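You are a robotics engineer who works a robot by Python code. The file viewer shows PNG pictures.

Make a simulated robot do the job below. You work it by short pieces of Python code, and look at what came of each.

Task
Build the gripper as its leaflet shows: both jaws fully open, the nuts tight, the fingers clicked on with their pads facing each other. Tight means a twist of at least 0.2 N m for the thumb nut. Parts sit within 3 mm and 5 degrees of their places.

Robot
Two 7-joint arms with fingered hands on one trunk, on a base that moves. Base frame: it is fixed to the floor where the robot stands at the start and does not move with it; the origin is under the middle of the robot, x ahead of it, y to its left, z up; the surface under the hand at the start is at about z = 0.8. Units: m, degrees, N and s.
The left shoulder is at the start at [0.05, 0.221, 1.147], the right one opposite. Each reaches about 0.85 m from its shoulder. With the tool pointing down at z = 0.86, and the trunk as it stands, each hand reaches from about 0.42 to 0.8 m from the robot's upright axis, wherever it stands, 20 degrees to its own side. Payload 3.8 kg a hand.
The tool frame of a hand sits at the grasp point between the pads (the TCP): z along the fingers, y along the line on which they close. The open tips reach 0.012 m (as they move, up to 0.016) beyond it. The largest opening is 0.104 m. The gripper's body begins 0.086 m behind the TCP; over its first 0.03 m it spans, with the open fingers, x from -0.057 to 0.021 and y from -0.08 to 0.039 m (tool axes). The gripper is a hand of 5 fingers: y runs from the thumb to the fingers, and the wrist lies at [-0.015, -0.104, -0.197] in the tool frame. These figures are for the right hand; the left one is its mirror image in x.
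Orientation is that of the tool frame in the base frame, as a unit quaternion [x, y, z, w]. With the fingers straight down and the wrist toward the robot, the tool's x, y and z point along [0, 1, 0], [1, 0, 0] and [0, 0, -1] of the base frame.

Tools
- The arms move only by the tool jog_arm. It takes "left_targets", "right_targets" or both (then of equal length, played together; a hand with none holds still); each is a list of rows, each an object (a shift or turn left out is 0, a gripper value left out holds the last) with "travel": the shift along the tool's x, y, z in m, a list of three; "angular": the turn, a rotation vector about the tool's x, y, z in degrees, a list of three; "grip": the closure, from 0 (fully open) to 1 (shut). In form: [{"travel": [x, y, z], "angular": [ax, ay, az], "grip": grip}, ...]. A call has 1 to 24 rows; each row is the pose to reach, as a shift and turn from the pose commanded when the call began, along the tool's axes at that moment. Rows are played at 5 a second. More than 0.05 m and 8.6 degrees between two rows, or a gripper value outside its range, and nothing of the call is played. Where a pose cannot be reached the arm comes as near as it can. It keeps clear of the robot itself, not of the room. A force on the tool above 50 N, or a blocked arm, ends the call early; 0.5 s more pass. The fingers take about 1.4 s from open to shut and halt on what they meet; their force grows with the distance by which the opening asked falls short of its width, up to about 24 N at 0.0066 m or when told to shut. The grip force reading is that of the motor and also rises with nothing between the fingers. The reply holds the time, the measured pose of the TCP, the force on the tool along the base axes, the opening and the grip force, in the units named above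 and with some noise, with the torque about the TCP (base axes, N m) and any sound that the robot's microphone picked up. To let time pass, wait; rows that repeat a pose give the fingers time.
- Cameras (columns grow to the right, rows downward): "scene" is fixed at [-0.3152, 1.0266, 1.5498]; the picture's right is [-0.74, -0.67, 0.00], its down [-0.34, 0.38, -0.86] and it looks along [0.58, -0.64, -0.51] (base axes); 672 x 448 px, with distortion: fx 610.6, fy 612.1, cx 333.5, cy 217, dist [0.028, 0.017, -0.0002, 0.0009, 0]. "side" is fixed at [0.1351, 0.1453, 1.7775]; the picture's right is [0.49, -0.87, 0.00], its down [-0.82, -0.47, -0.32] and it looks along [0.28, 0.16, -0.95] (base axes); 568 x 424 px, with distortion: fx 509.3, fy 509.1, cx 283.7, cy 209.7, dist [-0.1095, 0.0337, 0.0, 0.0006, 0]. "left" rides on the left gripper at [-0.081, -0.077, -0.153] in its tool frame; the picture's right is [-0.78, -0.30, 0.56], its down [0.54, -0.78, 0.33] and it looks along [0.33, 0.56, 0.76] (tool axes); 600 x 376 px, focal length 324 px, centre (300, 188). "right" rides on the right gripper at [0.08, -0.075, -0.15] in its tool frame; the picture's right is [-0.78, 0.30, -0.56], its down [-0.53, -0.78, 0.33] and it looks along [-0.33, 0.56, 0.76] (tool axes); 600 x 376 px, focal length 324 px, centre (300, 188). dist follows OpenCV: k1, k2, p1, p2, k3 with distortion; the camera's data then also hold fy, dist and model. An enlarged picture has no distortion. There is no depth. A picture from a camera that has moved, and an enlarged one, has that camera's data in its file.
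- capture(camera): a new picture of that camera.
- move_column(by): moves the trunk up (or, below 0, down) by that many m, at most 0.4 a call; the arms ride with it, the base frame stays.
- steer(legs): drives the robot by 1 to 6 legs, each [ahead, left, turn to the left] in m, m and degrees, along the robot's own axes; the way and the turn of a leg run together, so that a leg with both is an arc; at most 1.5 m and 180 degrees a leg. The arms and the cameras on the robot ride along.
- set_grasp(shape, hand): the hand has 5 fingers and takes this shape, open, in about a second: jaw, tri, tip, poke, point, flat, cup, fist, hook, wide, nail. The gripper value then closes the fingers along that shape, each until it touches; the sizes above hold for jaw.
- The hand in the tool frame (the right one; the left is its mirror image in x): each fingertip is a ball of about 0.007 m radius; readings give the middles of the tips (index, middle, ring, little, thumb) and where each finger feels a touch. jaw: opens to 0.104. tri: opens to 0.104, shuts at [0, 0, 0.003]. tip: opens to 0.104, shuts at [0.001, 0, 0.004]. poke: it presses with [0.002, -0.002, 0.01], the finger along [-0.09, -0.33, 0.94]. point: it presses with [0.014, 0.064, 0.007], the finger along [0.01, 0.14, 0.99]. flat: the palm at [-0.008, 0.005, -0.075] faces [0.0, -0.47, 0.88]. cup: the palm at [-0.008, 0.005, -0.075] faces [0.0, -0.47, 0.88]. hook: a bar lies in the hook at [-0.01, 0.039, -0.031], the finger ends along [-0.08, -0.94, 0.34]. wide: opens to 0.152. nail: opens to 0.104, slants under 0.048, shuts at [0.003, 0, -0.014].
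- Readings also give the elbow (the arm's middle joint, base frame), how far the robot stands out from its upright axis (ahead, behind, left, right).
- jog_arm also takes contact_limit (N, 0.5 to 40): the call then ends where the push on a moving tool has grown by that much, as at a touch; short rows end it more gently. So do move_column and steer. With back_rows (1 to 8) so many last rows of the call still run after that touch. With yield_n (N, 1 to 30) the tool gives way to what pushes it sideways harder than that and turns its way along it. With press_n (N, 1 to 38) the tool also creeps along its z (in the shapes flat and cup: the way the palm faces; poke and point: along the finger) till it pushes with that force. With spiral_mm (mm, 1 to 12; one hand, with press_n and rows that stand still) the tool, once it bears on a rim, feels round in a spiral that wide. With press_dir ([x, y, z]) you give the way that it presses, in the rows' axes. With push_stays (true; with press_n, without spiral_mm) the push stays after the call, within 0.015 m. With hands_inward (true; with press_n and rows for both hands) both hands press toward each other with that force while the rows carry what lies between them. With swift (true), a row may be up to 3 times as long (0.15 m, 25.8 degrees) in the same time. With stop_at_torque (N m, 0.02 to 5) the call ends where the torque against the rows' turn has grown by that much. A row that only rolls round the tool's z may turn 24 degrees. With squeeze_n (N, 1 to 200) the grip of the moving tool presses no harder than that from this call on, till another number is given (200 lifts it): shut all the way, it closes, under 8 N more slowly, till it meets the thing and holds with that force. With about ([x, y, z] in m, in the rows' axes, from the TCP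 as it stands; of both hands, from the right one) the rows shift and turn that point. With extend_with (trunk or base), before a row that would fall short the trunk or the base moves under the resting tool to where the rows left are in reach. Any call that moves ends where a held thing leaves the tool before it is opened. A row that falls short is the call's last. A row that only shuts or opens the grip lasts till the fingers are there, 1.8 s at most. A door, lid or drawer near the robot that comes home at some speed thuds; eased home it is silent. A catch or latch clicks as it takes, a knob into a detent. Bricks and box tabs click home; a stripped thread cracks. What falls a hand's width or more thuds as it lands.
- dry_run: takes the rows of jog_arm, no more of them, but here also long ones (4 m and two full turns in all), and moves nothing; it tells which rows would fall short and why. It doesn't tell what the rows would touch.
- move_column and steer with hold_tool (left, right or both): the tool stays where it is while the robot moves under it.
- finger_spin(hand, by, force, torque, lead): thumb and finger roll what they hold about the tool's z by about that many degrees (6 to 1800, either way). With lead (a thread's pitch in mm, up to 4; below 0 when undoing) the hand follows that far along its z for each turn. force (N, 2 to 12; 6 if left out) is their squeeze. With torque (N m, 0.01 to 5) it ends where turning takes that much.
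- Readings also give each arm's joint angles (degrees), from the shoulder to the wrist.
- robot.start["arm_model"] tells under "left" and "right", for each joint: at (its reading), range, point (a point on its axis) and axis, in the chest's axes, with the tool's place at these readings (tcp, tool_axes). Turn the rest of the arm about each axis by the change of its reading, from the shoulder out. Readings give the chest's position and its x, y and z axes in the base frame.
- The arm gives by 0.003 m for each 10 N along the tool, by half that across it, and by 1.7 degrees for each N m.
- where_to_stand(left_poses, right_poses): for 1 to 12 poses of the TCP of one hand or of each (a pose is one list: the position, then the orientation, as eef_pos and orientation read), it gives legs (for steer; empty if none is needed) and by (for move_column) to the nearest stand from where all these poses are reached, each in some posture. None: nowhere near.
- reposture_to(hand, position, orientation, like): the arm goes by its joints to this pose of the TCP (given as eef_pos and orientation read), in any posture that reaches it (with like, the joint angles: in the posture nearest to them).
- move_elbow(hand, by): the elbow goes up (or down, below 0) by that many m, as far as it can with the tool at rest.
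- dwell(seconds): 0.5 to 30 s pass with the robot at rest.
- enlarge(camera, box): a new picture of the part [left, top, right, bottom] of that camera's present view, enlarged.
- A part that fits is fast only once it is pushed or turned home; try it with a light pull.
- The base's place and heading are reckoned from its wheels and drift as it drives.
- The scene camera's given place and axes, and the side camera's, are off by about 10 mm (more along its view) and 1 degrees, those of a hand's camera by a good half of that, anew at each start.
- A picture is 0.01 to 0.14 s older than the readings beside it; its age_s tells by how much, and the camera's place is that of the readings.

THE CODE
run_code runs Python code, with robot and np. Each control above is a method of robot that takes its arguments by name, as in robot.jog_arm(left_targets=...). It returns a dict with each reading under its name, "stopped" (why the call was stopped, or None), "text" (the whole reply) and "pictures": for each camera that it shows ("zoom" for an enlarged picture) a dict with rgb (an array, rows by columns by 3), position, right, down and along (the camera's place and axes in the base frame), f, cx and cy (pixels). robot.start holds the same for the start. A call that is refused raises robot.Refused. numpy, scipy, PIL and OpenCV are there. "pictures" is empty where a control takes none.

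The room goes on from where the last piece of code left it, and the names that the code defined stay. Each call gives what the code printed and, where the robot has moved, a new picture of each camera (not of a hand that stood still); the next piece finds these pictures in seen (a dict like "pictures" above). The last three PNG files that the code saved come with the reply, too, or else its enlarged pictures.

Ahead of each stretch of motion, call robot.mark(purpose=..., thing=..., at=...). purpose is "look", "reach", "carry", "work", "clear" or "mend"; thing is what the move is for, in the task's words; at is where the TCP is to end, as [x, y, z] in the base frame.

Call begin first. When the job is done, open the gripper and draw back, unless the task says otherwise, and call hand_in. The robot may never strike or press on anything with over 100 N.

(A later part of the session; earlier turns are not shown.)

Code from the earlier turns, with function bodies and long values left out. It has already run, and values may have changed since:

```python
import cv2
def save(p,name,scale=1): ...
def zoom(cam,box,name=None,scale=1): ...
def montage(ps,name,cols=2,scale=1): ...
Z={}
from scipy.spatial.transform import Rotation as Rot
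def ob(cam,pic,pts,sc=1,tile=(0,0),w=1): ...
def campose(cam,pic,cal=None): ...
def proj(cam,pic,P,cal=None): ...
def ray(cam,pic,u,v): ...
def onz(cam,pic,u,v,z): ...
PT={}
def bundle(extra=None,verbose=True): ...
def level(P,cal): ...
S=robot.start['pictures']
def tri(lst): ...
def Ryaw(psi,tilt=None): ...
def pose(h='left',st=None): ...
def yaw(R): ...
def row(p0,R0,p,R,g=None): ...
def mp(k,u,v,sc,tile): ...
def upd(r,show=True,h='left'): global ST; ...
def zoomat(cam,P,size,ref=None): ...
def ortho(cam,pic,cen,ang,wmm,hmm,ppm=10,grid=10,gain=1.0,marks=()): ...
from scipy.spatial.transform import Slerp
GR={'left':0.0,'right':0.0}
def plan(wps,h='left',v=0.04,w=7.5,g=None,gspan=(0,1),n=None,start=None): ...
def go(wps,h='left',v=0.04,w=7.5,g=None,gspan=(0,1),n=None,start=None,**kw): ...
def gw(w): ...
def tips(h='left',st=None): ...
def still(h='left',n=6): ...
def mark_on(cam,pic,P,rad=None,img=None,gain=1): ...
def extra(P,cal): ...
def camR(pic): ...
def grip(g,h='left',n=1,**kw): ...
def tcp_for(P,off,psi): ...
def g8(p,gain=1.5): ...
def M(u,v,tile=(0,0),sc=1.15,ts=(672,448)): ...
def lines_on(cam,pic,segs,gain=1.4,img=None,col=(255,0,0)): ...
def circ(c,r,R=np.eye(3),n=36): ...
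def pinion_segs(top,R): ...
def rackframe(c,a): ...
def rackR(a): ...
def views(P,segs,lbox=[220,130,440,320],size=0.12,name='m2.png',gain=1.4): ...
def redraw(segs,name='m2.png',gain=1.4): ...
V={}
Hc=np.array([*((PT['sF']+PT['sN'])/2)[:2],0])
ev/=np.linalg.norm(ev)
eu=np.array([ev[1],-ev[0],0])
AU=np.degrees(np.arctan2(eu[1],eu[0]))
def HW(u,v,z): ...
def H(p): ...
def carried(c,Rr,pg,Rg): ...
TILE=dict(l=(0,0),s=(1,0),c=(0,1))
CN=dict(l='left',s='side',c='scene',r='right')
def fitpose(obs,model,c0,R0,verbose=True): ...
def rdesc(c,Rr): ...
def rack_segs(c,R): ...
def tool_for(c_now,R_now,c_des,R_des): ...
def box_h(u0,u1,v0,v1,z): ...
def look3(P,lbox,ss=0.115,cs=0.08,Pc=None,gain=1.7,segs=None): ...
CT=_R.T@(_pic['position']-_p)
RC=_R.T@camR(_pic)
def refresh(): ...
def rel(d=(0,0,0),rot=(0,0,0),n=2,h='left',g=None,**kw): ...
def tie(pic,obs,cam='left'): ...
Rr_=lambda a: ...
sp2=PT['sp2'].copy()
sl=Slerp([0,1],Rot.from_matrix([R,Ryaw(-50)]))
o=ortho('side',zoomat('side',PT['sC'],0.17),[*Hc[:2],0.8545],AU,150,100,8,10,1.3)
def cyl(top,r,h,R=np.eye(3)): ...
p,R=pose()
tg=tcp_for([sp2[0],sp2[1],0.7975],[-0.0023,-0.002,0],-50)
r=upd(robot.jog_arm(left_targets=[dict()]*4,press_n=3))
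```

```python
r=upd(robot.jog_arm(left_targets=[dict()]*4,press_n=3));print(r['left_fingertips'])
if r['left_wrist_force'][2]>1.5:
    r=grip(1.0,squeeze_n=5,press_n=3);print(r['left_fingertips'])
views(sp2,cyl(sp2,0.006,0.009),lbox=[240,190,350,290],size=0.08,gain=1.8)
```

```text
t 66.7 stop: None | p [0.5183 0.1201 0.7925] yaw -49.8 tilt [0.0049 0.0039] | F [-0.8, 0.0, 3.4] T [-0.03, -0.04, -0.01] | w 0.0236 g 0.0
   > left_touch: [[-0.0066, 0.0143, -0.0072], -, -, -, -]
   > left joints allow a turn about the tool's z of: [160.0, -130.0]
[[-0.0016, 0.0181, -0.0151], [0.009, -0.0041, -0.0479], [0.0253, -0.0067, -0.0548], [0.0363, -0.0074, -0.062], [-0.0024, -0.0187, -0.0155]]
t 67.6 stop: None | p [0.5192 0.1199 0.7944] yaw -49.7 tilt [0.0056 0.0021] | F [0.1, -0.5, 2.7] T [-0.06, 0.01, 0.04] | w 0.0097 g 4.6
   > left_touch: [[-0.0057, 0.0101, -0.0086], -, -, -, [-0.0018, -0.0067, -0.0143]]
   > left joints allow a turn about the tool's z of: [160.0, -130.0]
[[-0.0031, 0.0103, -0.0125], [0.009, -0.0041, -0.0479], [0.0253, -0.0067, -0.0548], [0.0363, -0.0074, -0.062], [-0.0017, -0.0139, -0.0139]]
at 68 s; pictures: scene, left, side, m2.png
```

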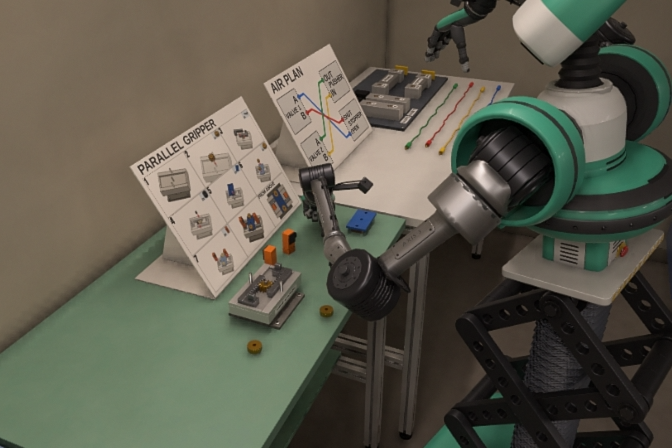

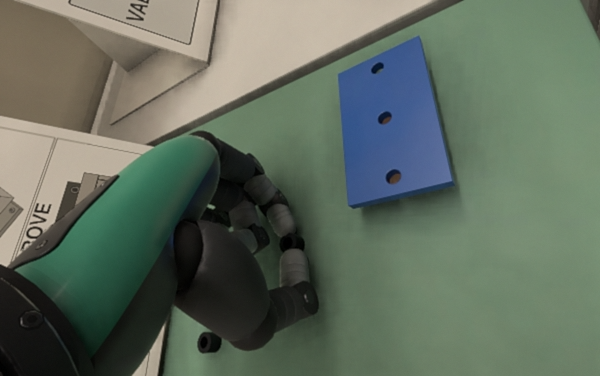

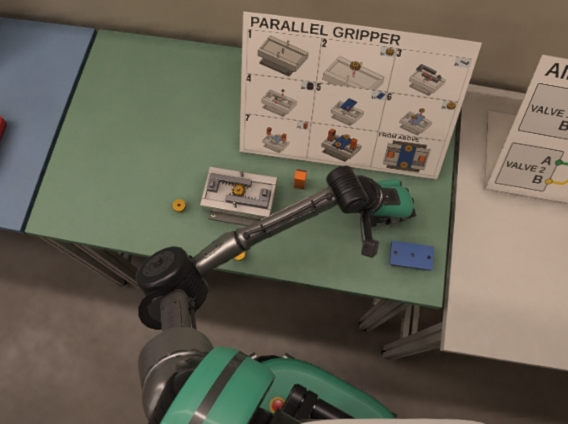

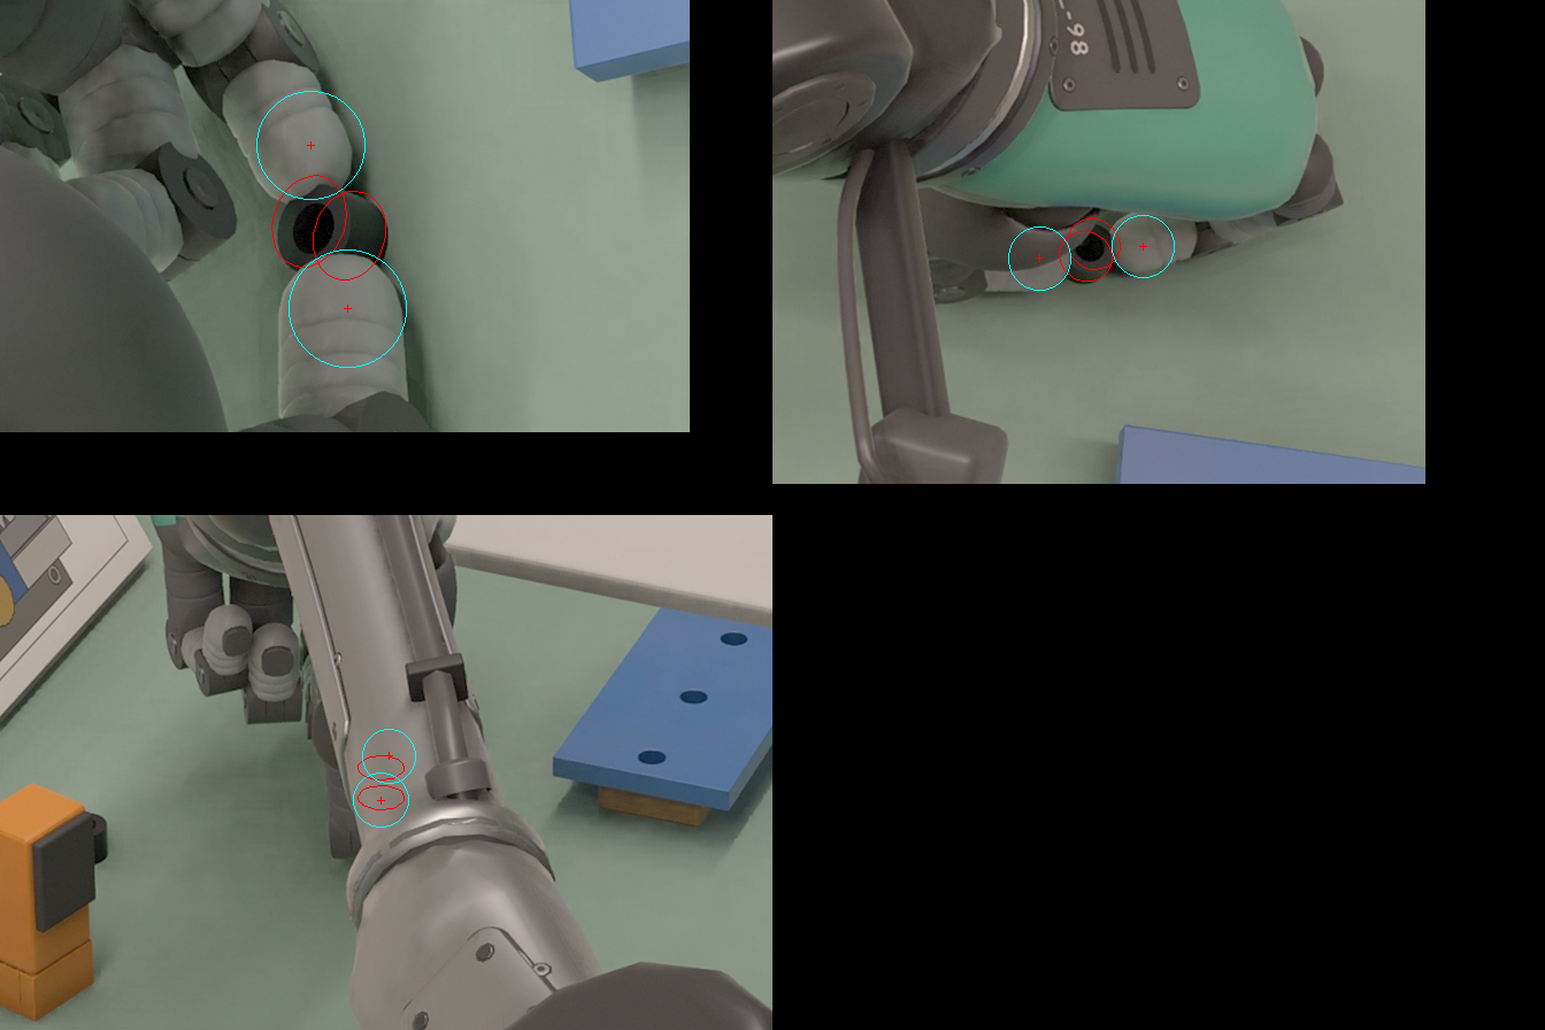

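```python
p,R=pose()
tg=tcp_for([*PT['sF'][:2],0.869],[-0.002,-0.0015,0],-62)
robot.mark(purpose='carry',thing='first spacer',at=[tg[0],tg[1],0.85])
rows=[row(p,R,p+[0,0,0.006],R),row(p,R,p+[0,0,0.014],R),row(p,R,p+[0,0,0.024],R)]
rest=plan([(p+[-0.008,0.02,0.075],-51),((0.475,0.28,0.895),-57),(tg+[0.004,-0.025,0.018],-61.5),(tg,-62)],start=(p+[0,0,0.024],R),v=0.035)
for q in rest: q['travel']=list(np.array(q['travel'])+np.array(rows[2]['travel']))
r=upd(robot.jog_arm(left_targets=rows+rest));print(r['left_fingertips'])
look3(PT['sF']+[0,0,0.005],[245,195,365,300],ss=0.06,cs=0.06,gain=2.0)
```

```text
t 71.1 stop: None | p [0.4464 0.4186 0.8681] yaw -62.1 tilt [-0.0044  0.001 ] | F [-0.2, -0.9, 1.0] T [0.03, 0.01, 0.04] | w 0.0071 g 5.2
   > left_touch: [[-0.0034, 0.0051, -0.0139], -, -, -, [-0.0033, -0.0079, -0.0144]]
   > left joints allow a turn about the tool's z of: [120.0, -230.0]
[[-0.0026, 0.0092, -0.0128], [0.0081, -0.0035, -0.0571], [0.0251, -0.0051, -0.0646], [0.0371, -0.0055, -0.0685], [-0.0037, -0.0133, -0.0149]]
at 71 s; pictures: scene, left, side, m2.png
```

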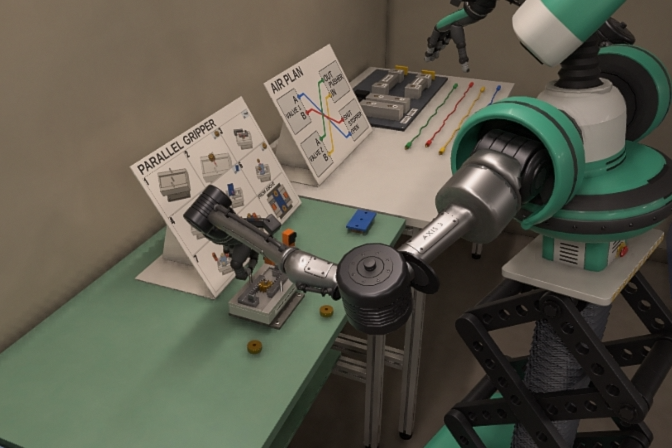

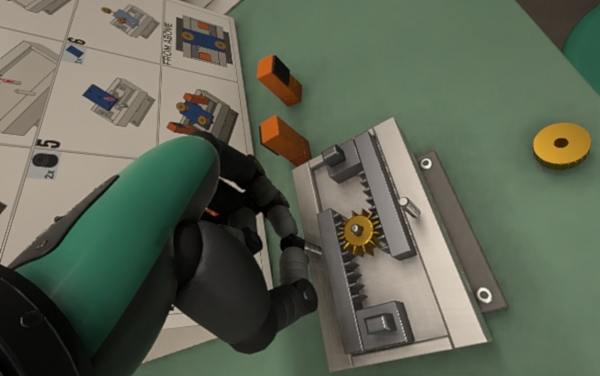

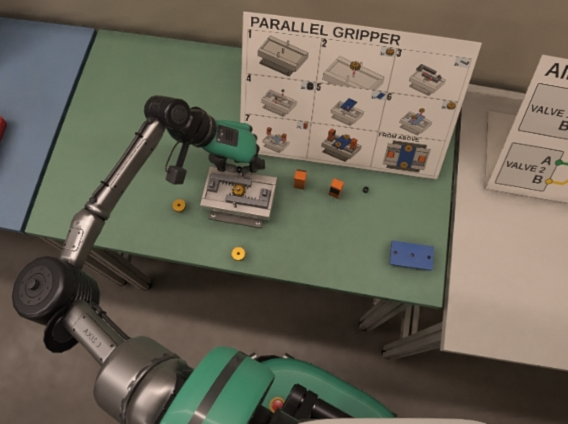

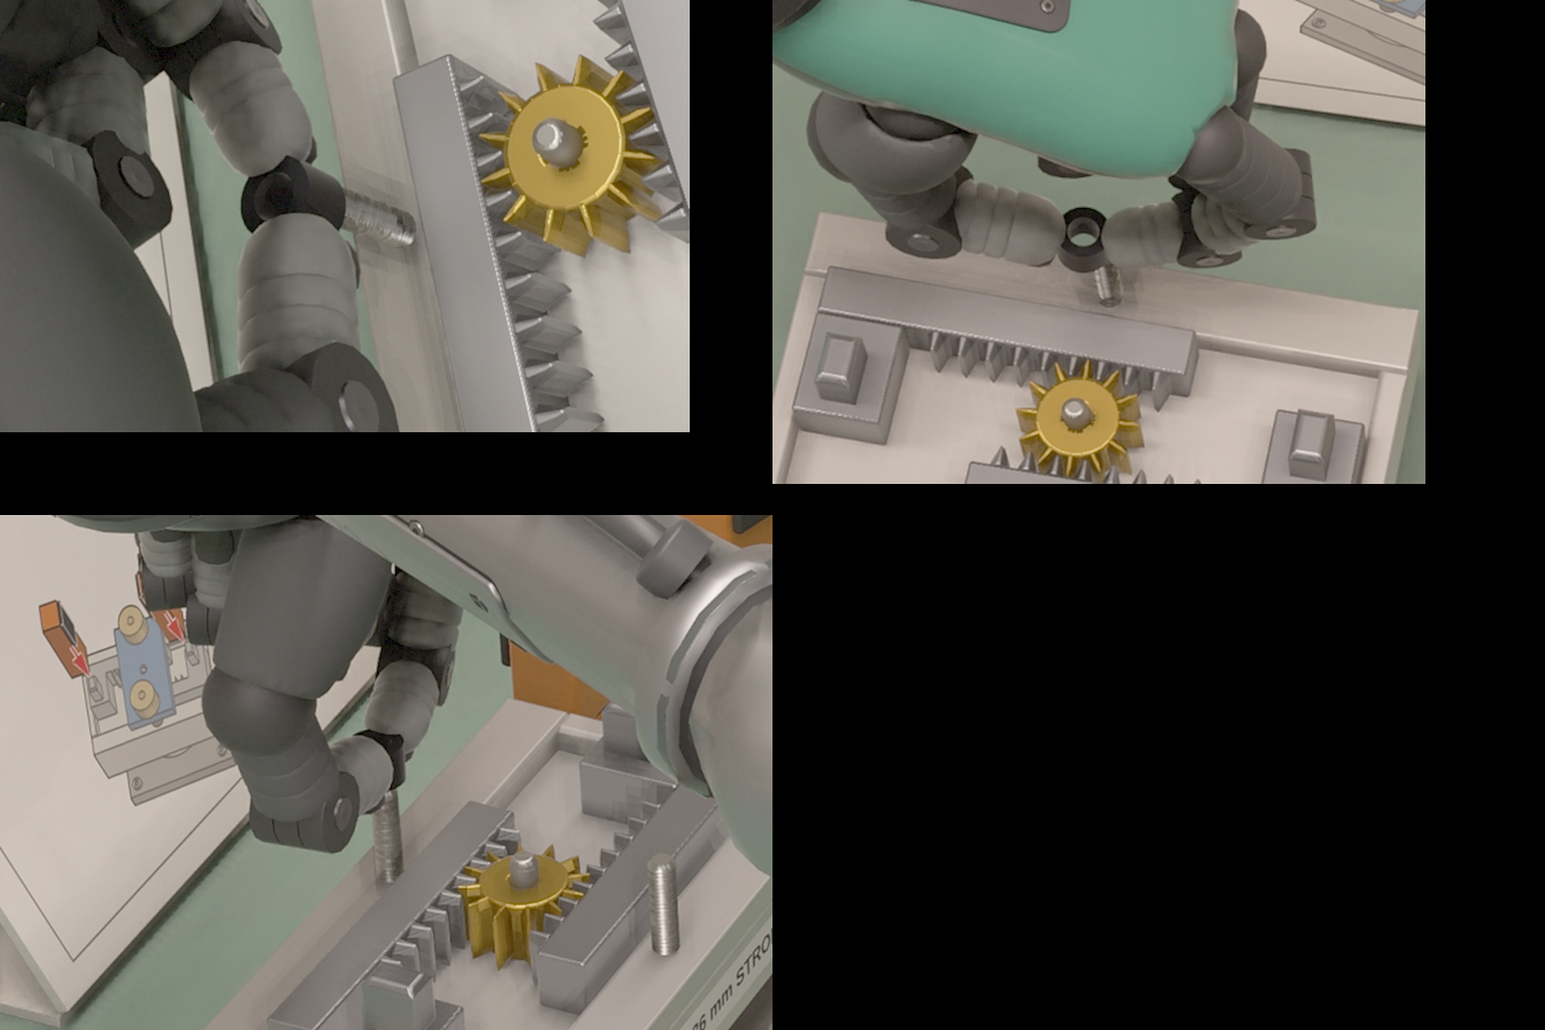

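```python
def crop(pic,box,s):
    l,t,r_,b=box;q=dict(pic);q['rgb']=cv2.resize(pic['rgb'][t:b,l:r_],None,fx=s,fy=s,interpolation=cv2.INTER_CUBIC)
    q['f']=pic['f']*s;q['cx']=(pic['cx']-l)*s;q['cy']=(pic['cy']-t)*s;return q
def cropat(cam,pic,P,wm,W=672,Hh=448):
    u,v=proj(cam,pic,P);px=wm/abs((P-pic['position'])@pic['along'])*pic['f'];s=W/px
    q=dict(pic);A=np.array([[s,0,W/2-s*u+(s-1)/2],[0,s,Hh/2-s*v+(s-1)/2]])
    q['rgb']=cv2.warpAffine(pic['rgb'],A,(W,Hh),flags=cv2.INTER_CUBIC)
    q['f']=pic['f']*s;q['cx']=W/2+(pic['cx']-u)*s;q['cy']=Hh/2+(pic['cy']-v)*s;return q
def close3(P,wm=0.05,gain=2.2,segs=None,new=True):
    if new:
        for k in 'lsc': V[k]=cropat(CN[k],zoomat(CN[k],P,wm*1.05),P,wm)
    montage([g8(V[k],gain) if segs is None else lines_on(CN[k],V[k],segs,gain) for k in 'lsc'],'m2.png',2,1.15)
close3(PT['sF']+[0,0,0.003],0.055,segs=[circ(PT['sF'],0.002),circ(HW(0,33,0.8468),0.003),circ(PT['sC'],0.002)])
```

```text
at 71 s; pictures: m2.png
```

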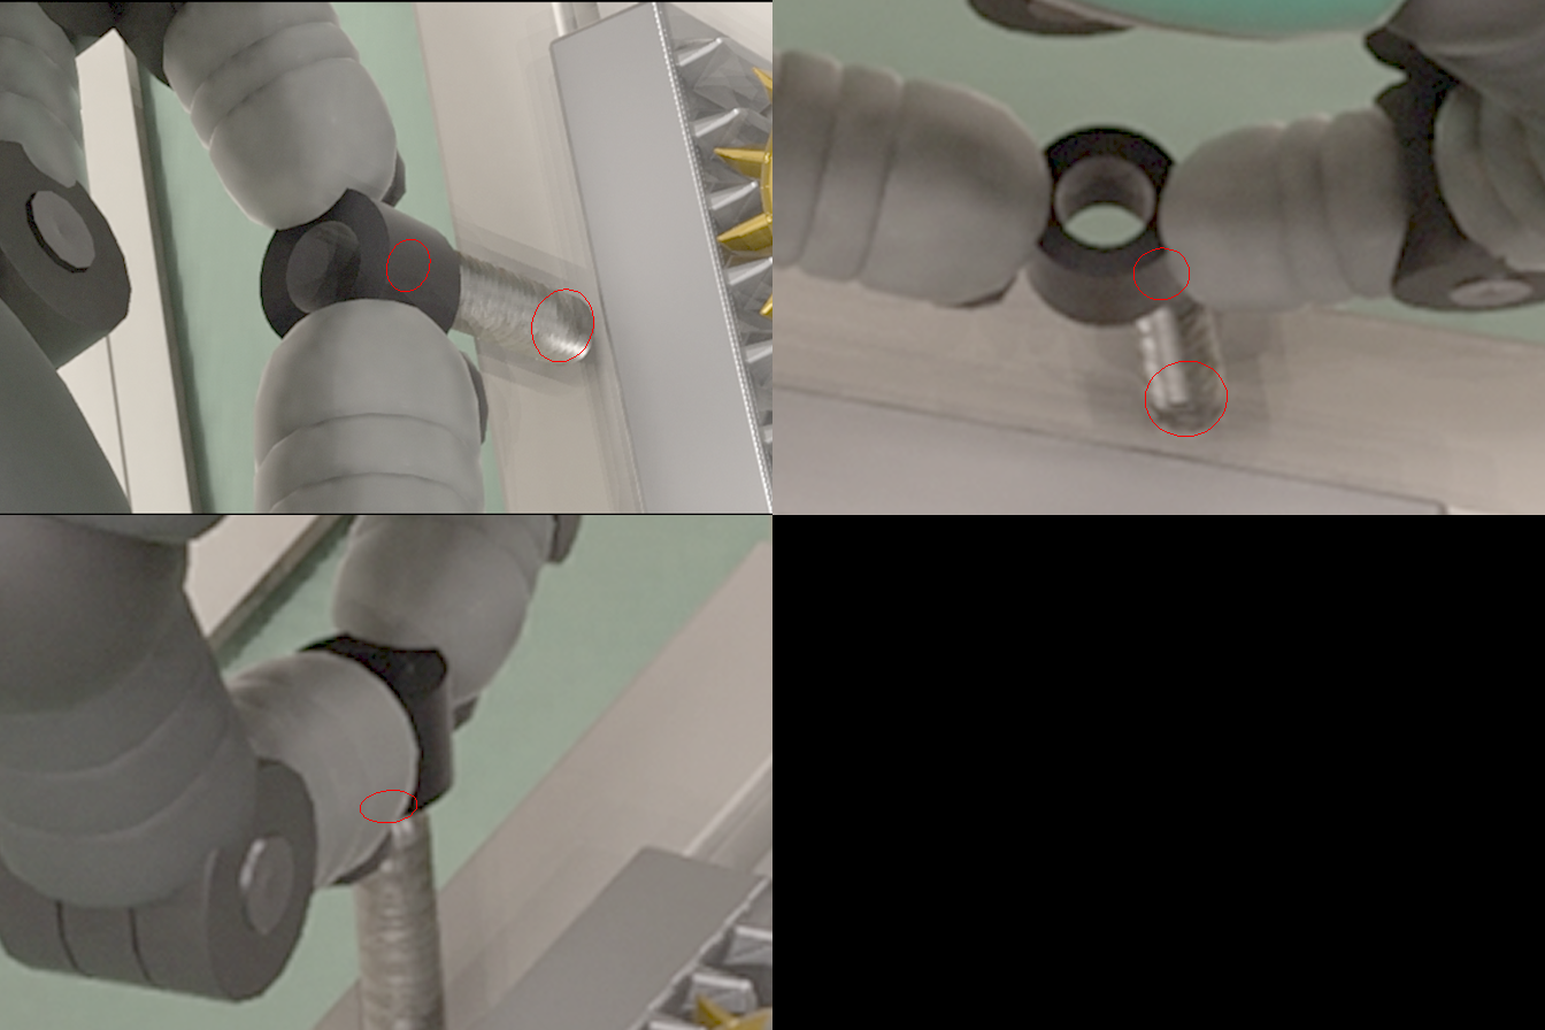

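```python
def T2(*a):
    return tri([(CN[k],V[k],*M(u,v,TILE[k])) for k,u,v in a])
def axisR(z):
    z=z/np.linalg.norm(z);return Rot.align_vectors([z],[[0,0,1]])[0].as_matrix()
top,e=T2(('l',324,266),('s',1104,200));bot,e2=T2(('l',399,298),('s',1103,250));print(H(top),e,H(bot),e2)
Rs=axisR(top-bot)
close3(None,segs=cyl(top,0.006,np.linalg.norm(top-bot),Rs)+cyl(top,0.0035,np.linalg.norm(top-bot),Rs),new=False)
print('tilt',np.degrees(np.arccos(Rs[2,2])))
```

```text
[ -3.1105  32.3501 882.4911] [np.float64(0.12), np.float64(0.12)] [ -3.8275  32.0461 873.8125] [np.float64(0.25), np.float64(0.25)]
tilt 5.127443579505175
at 71 s; pictures: m2.png
```

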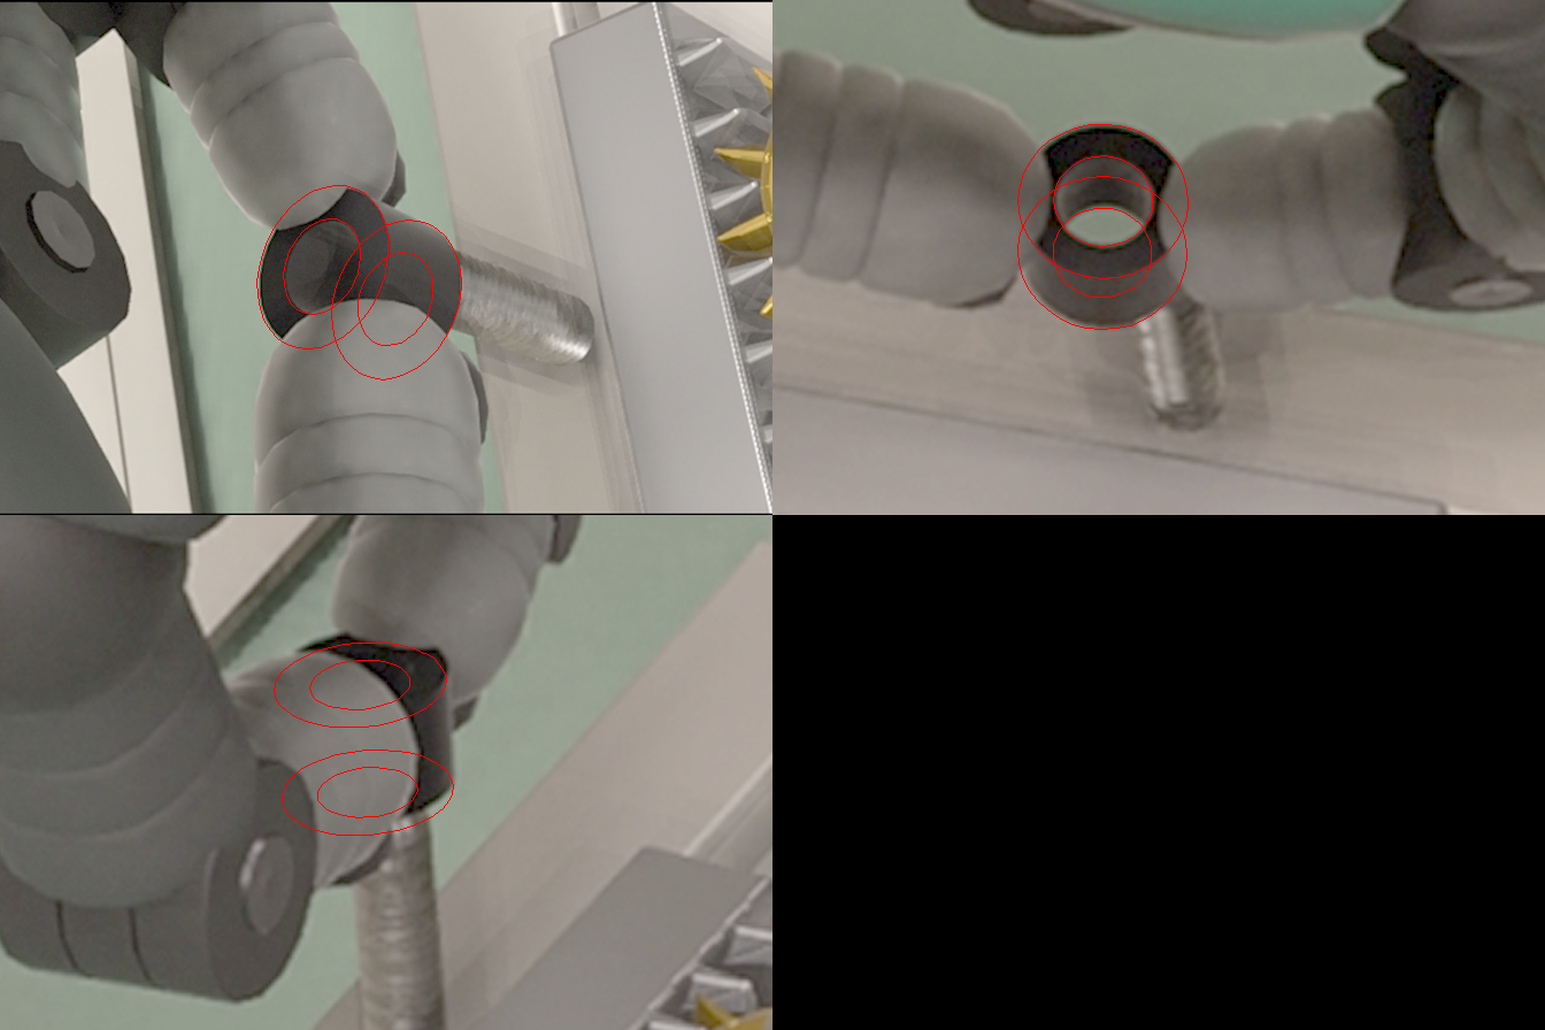

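```python
pt,Rt=tool_for(bot,Rs,PT['sF']+[0,0,0.0016],np.eye(3));p,R=pose();pg,Rg=p.copy(),R.copy();print(pt-p)
r=go([(pt,Rt)],n=3)
b2,R2_=carried(bot,Rs,pg,Rg)
close3(PT['sF']+[0,0,0.003],0.055,segs=cyl(PT['sF']+[0,0,0.0016+0.0088],0.0058,0.0088)+cyl(PT['sF']+[0,0,0.0016+0.0088],0.0034,0.0088)+[circ(HW(0,33,0.8468),0.003)])
```

```text
[ 0.0023 -0.0037 -0.002 ]
t 72.1 stop: None | p [0.4491 0.4152 0.8633] yaw -62.1 tilt [ 0.0562 -0.0684] | F [-0.5, -0.6, 0.0] T [0.01, -0.01, -0.01] | w 0.0076 g 5.2
   > left_touch: [[-0.0022, 0.0042, -0.014], -, -, -, [-0.0023, -0.0072, -0.0149]]
   > left joints allow a turn about the tool's z of: [120.0, -210.0]
at 72 s; pictures: scene, left, side, m2.png
```

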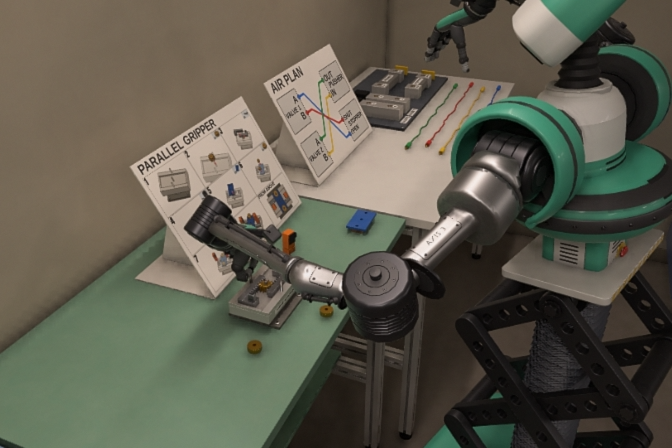

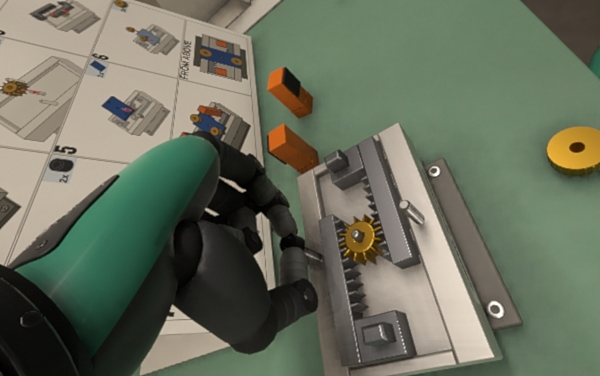

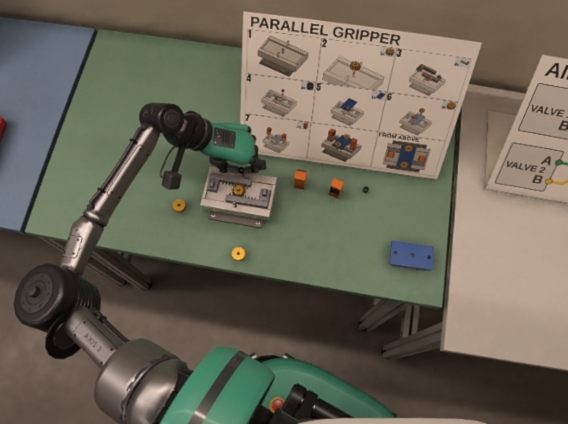

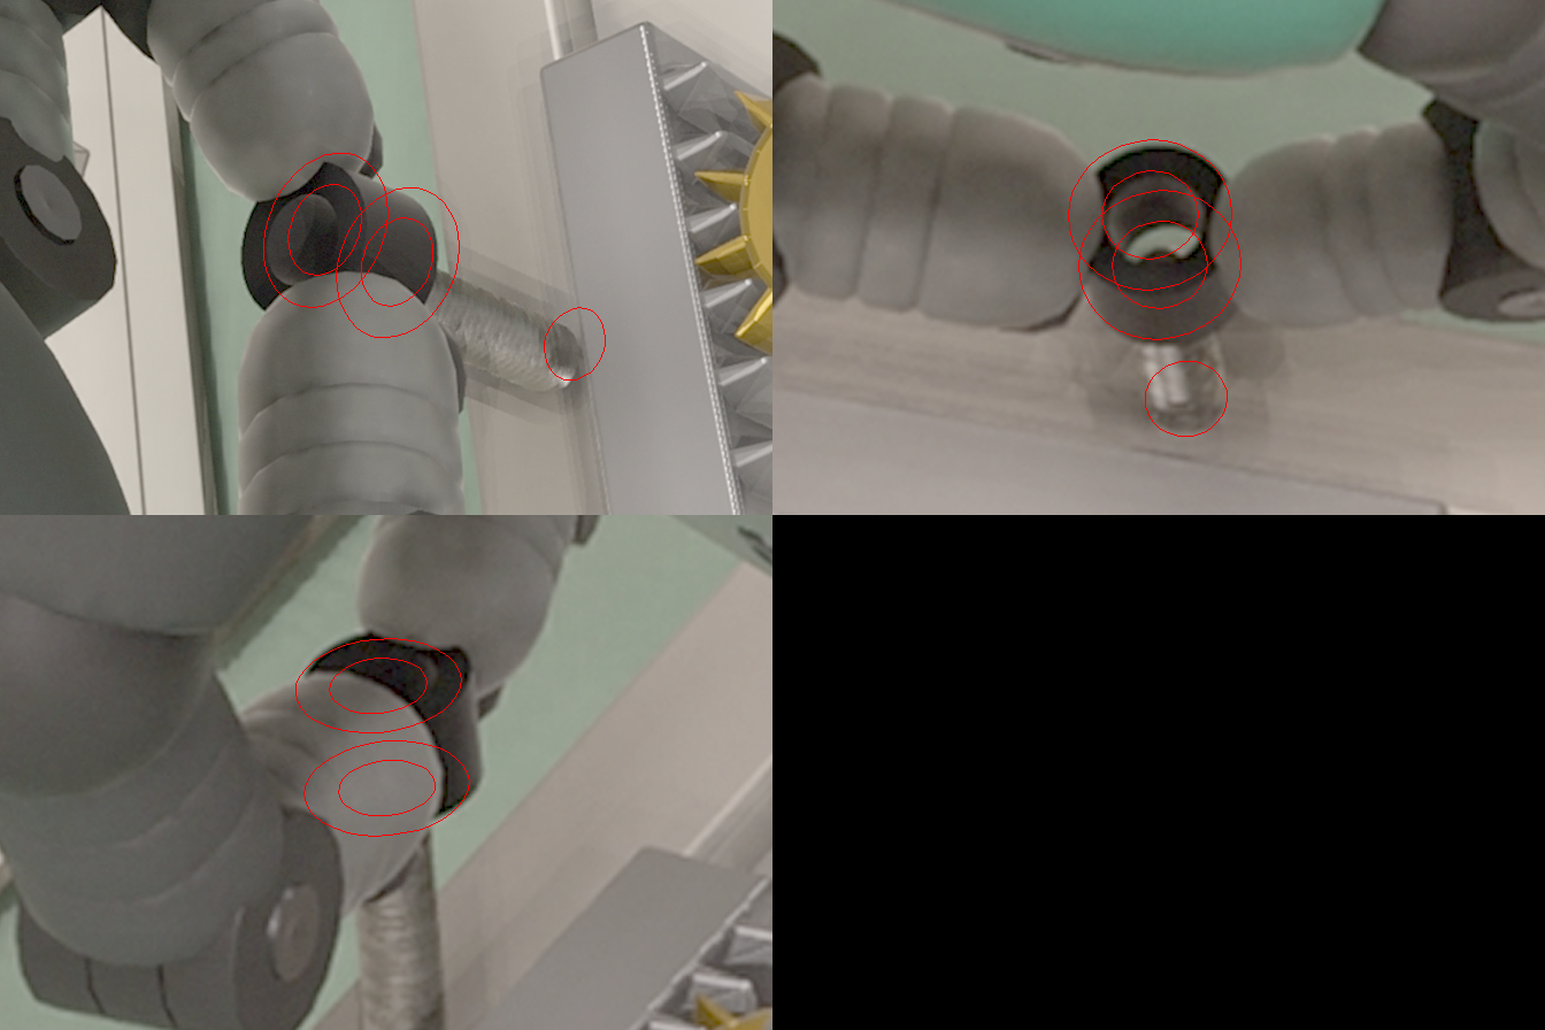

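```python
d=-eu*0.0003+ev*0.0003
p,R=pose()
rows=[row(p,R,p+d+[0,0,-z],R) for z in (0.001,0.003,0.0055,0.008,0.0105,0.012)]
r=upd(robot.jog_arm(left_targets=rows,contact_limit=3))
close3(PT['sF']+[0,0,-0.005],0.06,segs=[circ(HW(0,33,0.8468),0.003),circ(PT['sF'],0.002)])
```

```text
t 73.6 stop: None | p [0.451  0.414  0.8522] yaw -62.1 tilt [ 0.0537 -0.067 ] | F [-1.1, 2.0, 0.7] T [-0.03, -0.03, -0.03] | w 0.0077 g 5.0
   > left_touch: [[-0.0041, 0.0046, -0.014], -, -, -, [-0.0038, -0.0079, -0.0147]]
   > left joints allow a turn about the tool's z of: [120.0, -210.0]
at 74 s; pictures: scene, left, side, m2.png
```

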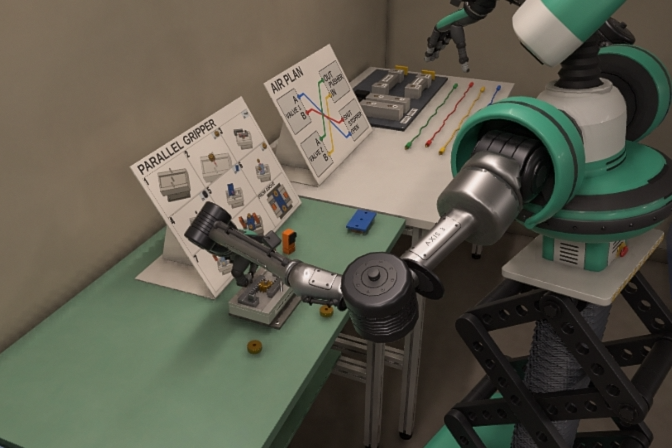

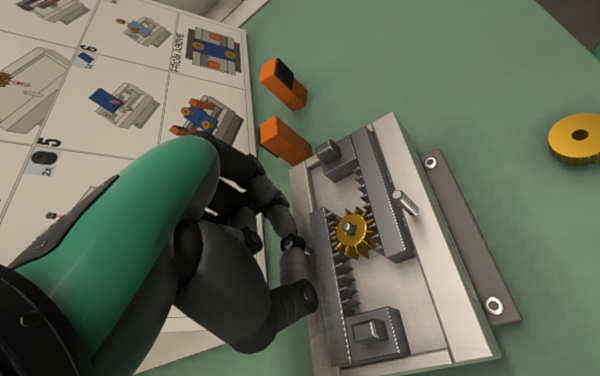

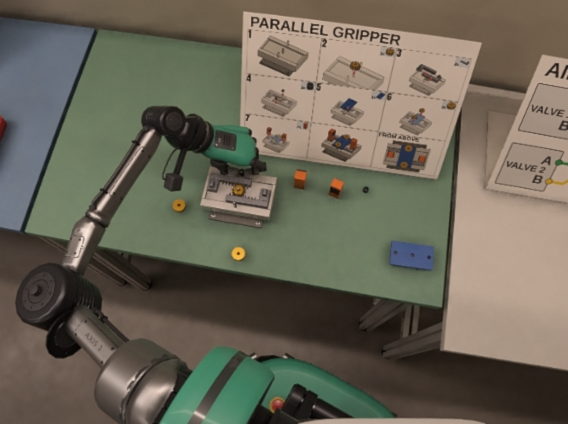

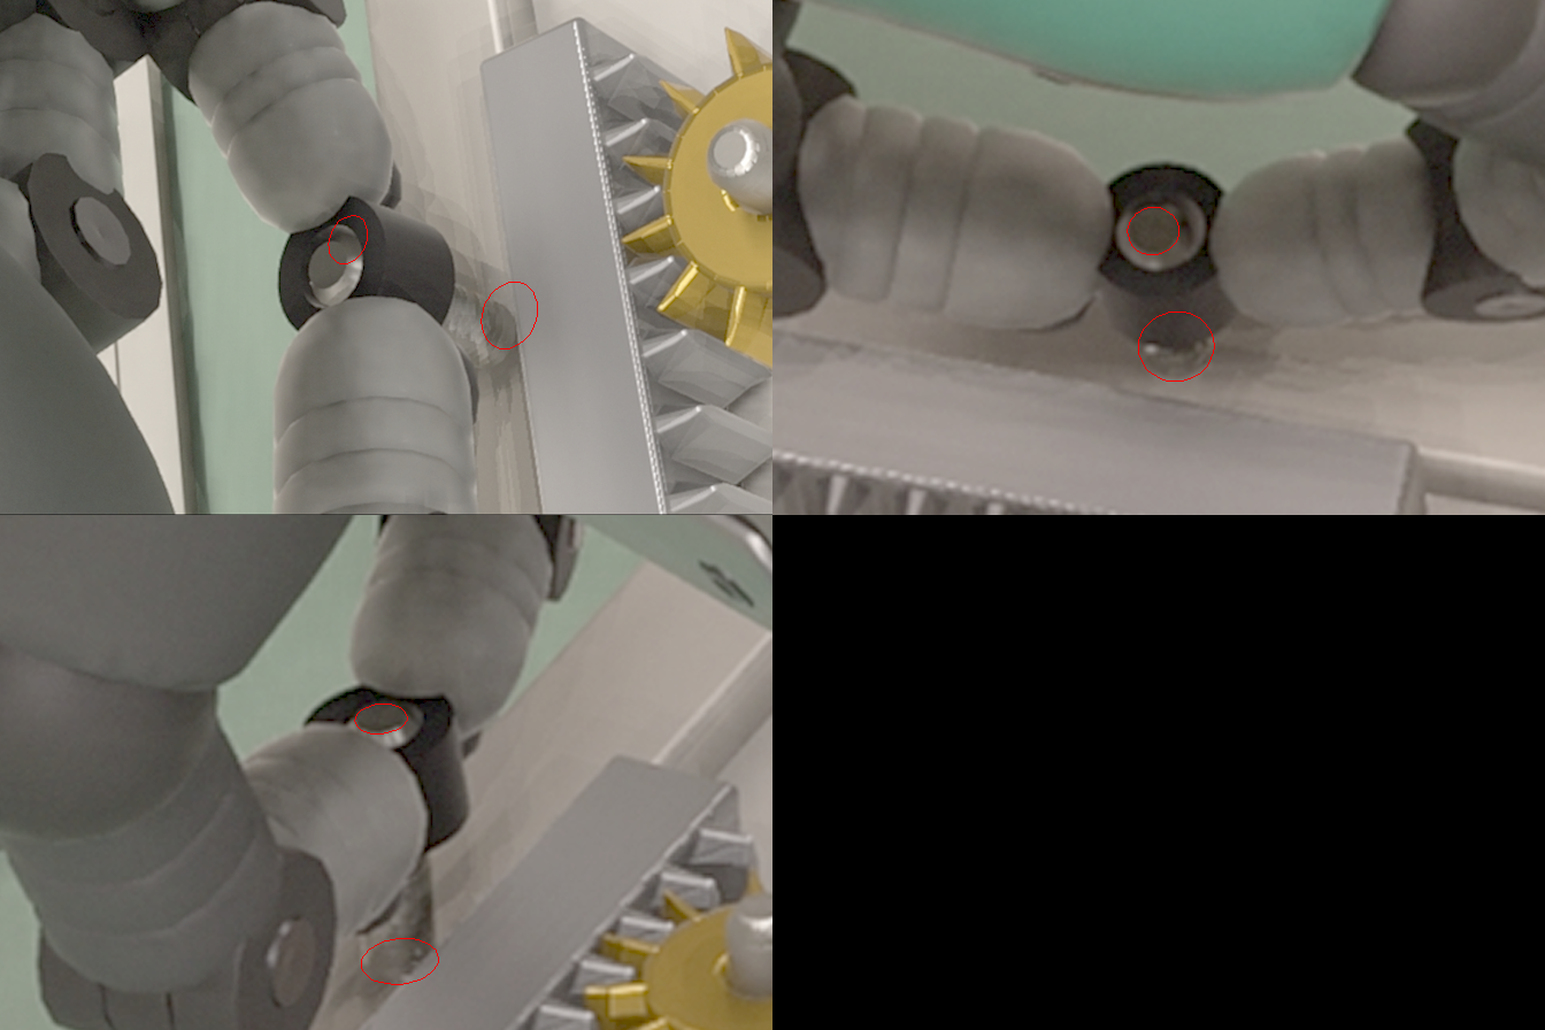

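```python
robot.mark(purpose='clear',thing='first spacer',at=list(pose()[0]+[0,0,0.03]))
r=grip(gw(0.023))
sp1=PT['sp1'].copy()
a_=onz('side',S['side'],239,152,0.8015);b_=onz('side',S['side'],447,177,0.8015);e_=(b_-a_)/np.linalg.norm(b_-a_);print('leaflet dist',np.cross(e_,a_-sp1)[2])
tg=tcp_for([sp1[0],sp1[1],0.793],[-0.0023,-0.002,0],-10)
robot.mark(purpose='reach',thing='second spacer',at=list(tg))
p,R=pose();sl=Slerp([0,1],Rot.from_matrix([R,Ryaw(-10)]))
r=go([(p+[0,0,0.022],R),(p+[0.008,-0.04,0.045],sl(0.2).as_matrix()),((0.52,0.24,0.895),sl(0.85).as_matrix()),(tg+[0,0,0.065],-10),(tg+[0,0,0.02],-10)],v=0.035)
print(r['left_fingertips'])
views(sp1,cyl(sp1,0.006,0.009),lbox=[170,130,400,320],size=0.14,gain=1.8)
save(g8(zoomat('scene',PT['sC'],0.14),1.3),'m3.png',1.3)
```

```text
t 75.1 stop: None | p [0.452  0.4139 0.8519] yaw -62.1 tilt [ 0.0537 -0.067 ] | F [-0.3, 0.7, 0.1] T [0.0, 0.0, -0.02] | w 0.0231 g 0.0
   > left joints allow a turn about the tool's z of: [120.0, -210.0]
leaflet dist 0.0537243352456277
t 78.0 stop: None | p [0.5557 0.1925 0.8145] yaw -10.0 tilt [ 0.0013 -0.0015] | F [0.2, -0.1, 0.5] T [-0.04, -0.03, -0.03] | w 0.0242 g 0.1
   > left joints allow a turn about the tool's z of: [150.0, -80.0]
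[[-0.0023, 0.0184, -0.0136], [0.0084, -0.003, -0.0472], [0.0252, -0.0066, -0.0556], [0.0366, -0.0083, -0.0622], [-0.0031, -0.0204, -0.0146]]
at 78 s; pictures: scene, left, side, m2.png, m3.png
```

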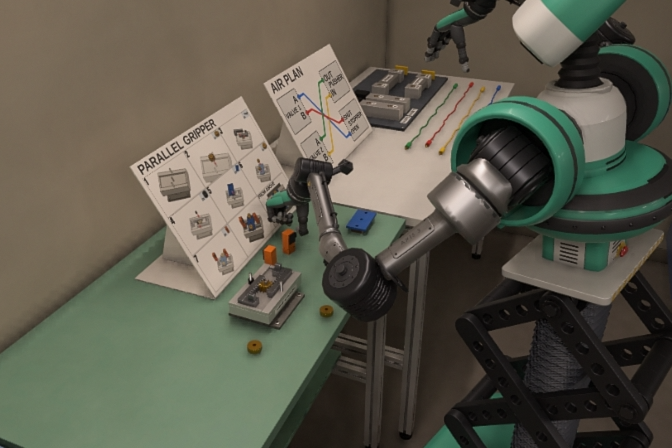

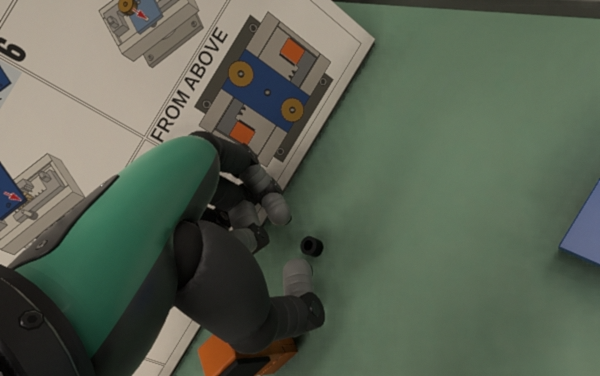

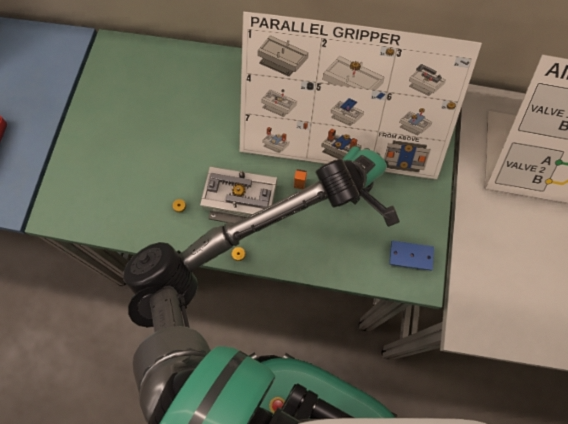

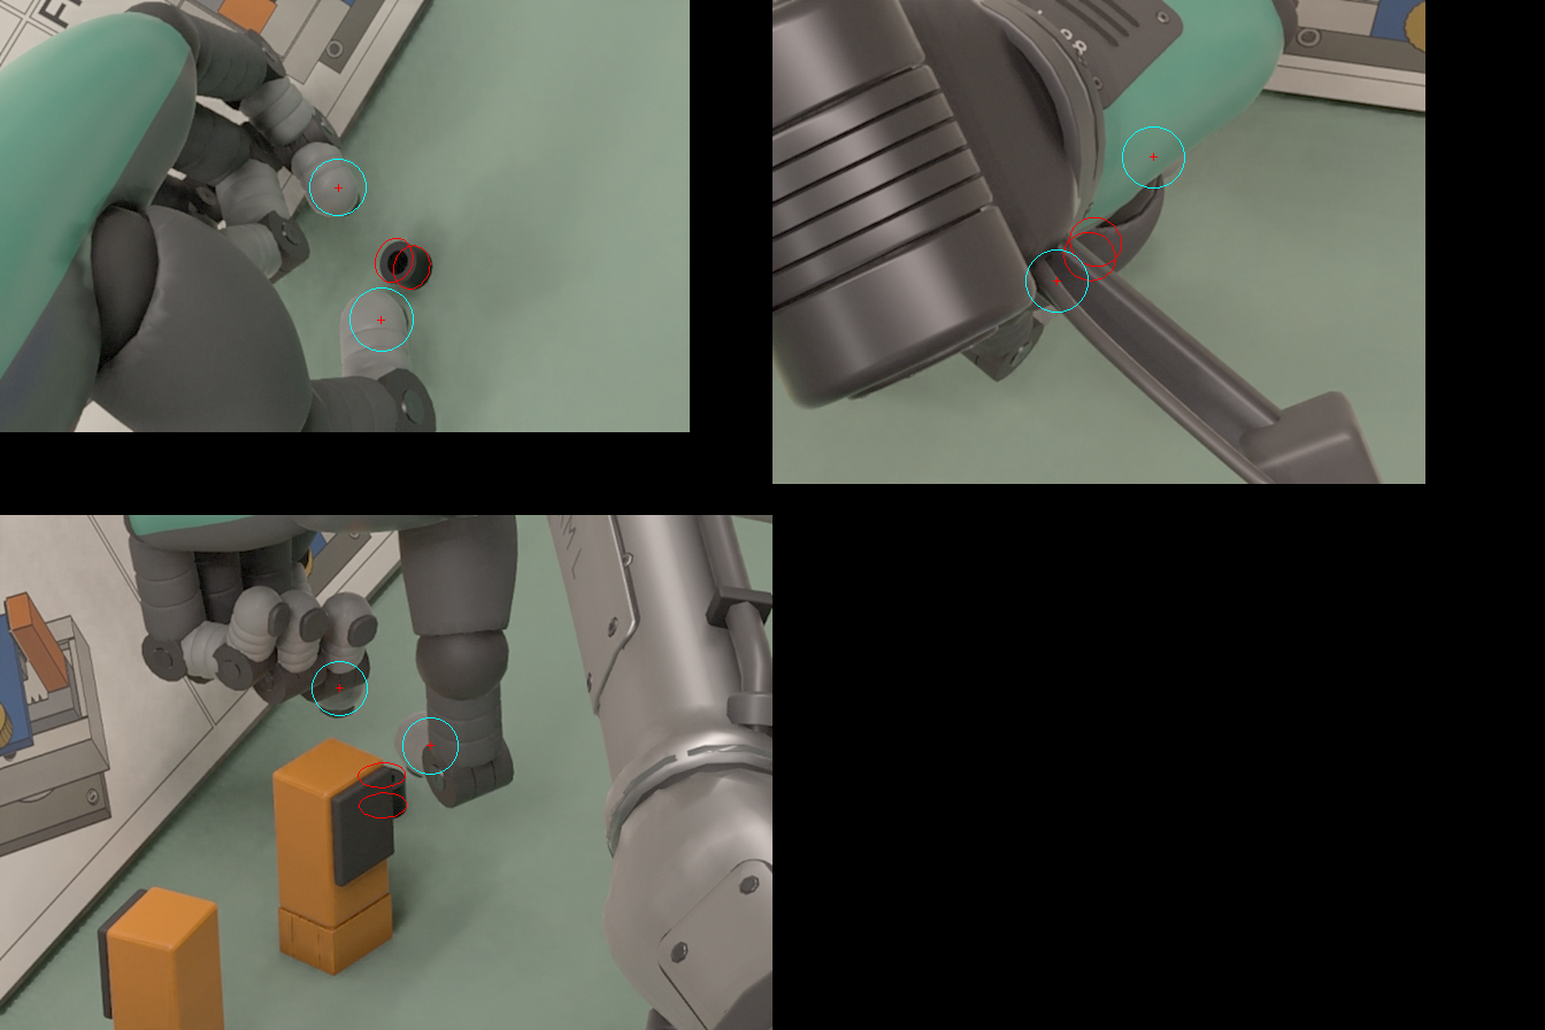

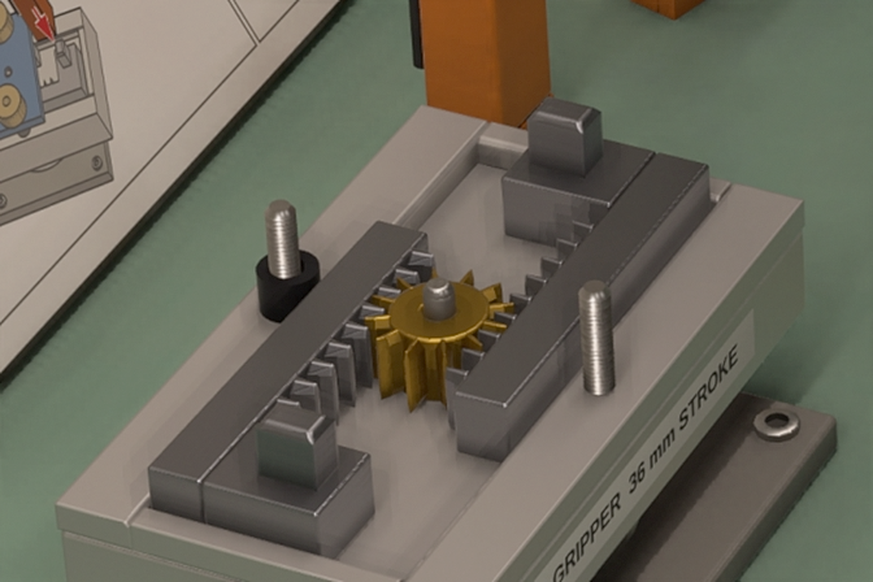

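```python
def intool(pic,P):
    R=camR(pic)@RC.T;p=pic['position']-R@CT;return R.T@(P-p)
q=intool(V['l'],onz('left',V['l'],*M(398,262),0.8107));print('spacer in tool',q)
p,R=pose()
d=R@np.array([q[0]+0.002,q[1]+0.0015,0]);print(d)
r=go([(p+d+[0,0,-0.010],-10),(p+d+[0,0,-0.019],-10)],v=0.006,contact_limit=3)
r=upd(robot.jog_arm(left_targets=[dict()]*5,press_n=3));print(r['left_fingertips'])
views(sp1,cyl(sp1,0.006,0.009),lbox=[240,190,350,290],size=0.08,gain=1.8)
```

```text
spacer in tool [-0.0027 -0.0012  0.0048]
[ 0.0002 -0.0008  0.    ]
t 79.5 stop: None | p [0.5563 0.1929 0.7958] yaw -10.0 tilt [ 0.0013 -0.0015] | F [0.4, -0.3, 0.1] T [0.0, 0.04, -0.02] | w 0.0242 g 0.1
   > left joints allow a turn about the tool's z of: [140.0, -170.0]
t 80.9 stop: None | p [0.5566 0.1915 0.7934] yaw -10.0 tilt [ 0.0036 -0.0074] | F [0.2, -1.2, 3.3] T [0.0, -0.05, -0.01] | w 0.0239 g 0.1
   > left_touch: [[-0.0058, 0.0153, -0.0071], -, -, -, -]
   > left joints allow a turn about the tool's z of: [130.0, -90.0]
[[-0.0009, 0.0191, -0.0143], [0.0084, -0.003, -0.0472], [0.0252, -0.0066, -0.0556], [0.0366, -0.0083, -0.0622], [-0.0026, -0.0202, -0.0147]]
at 81 s; pictures: scene, left, side, m2.png
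```

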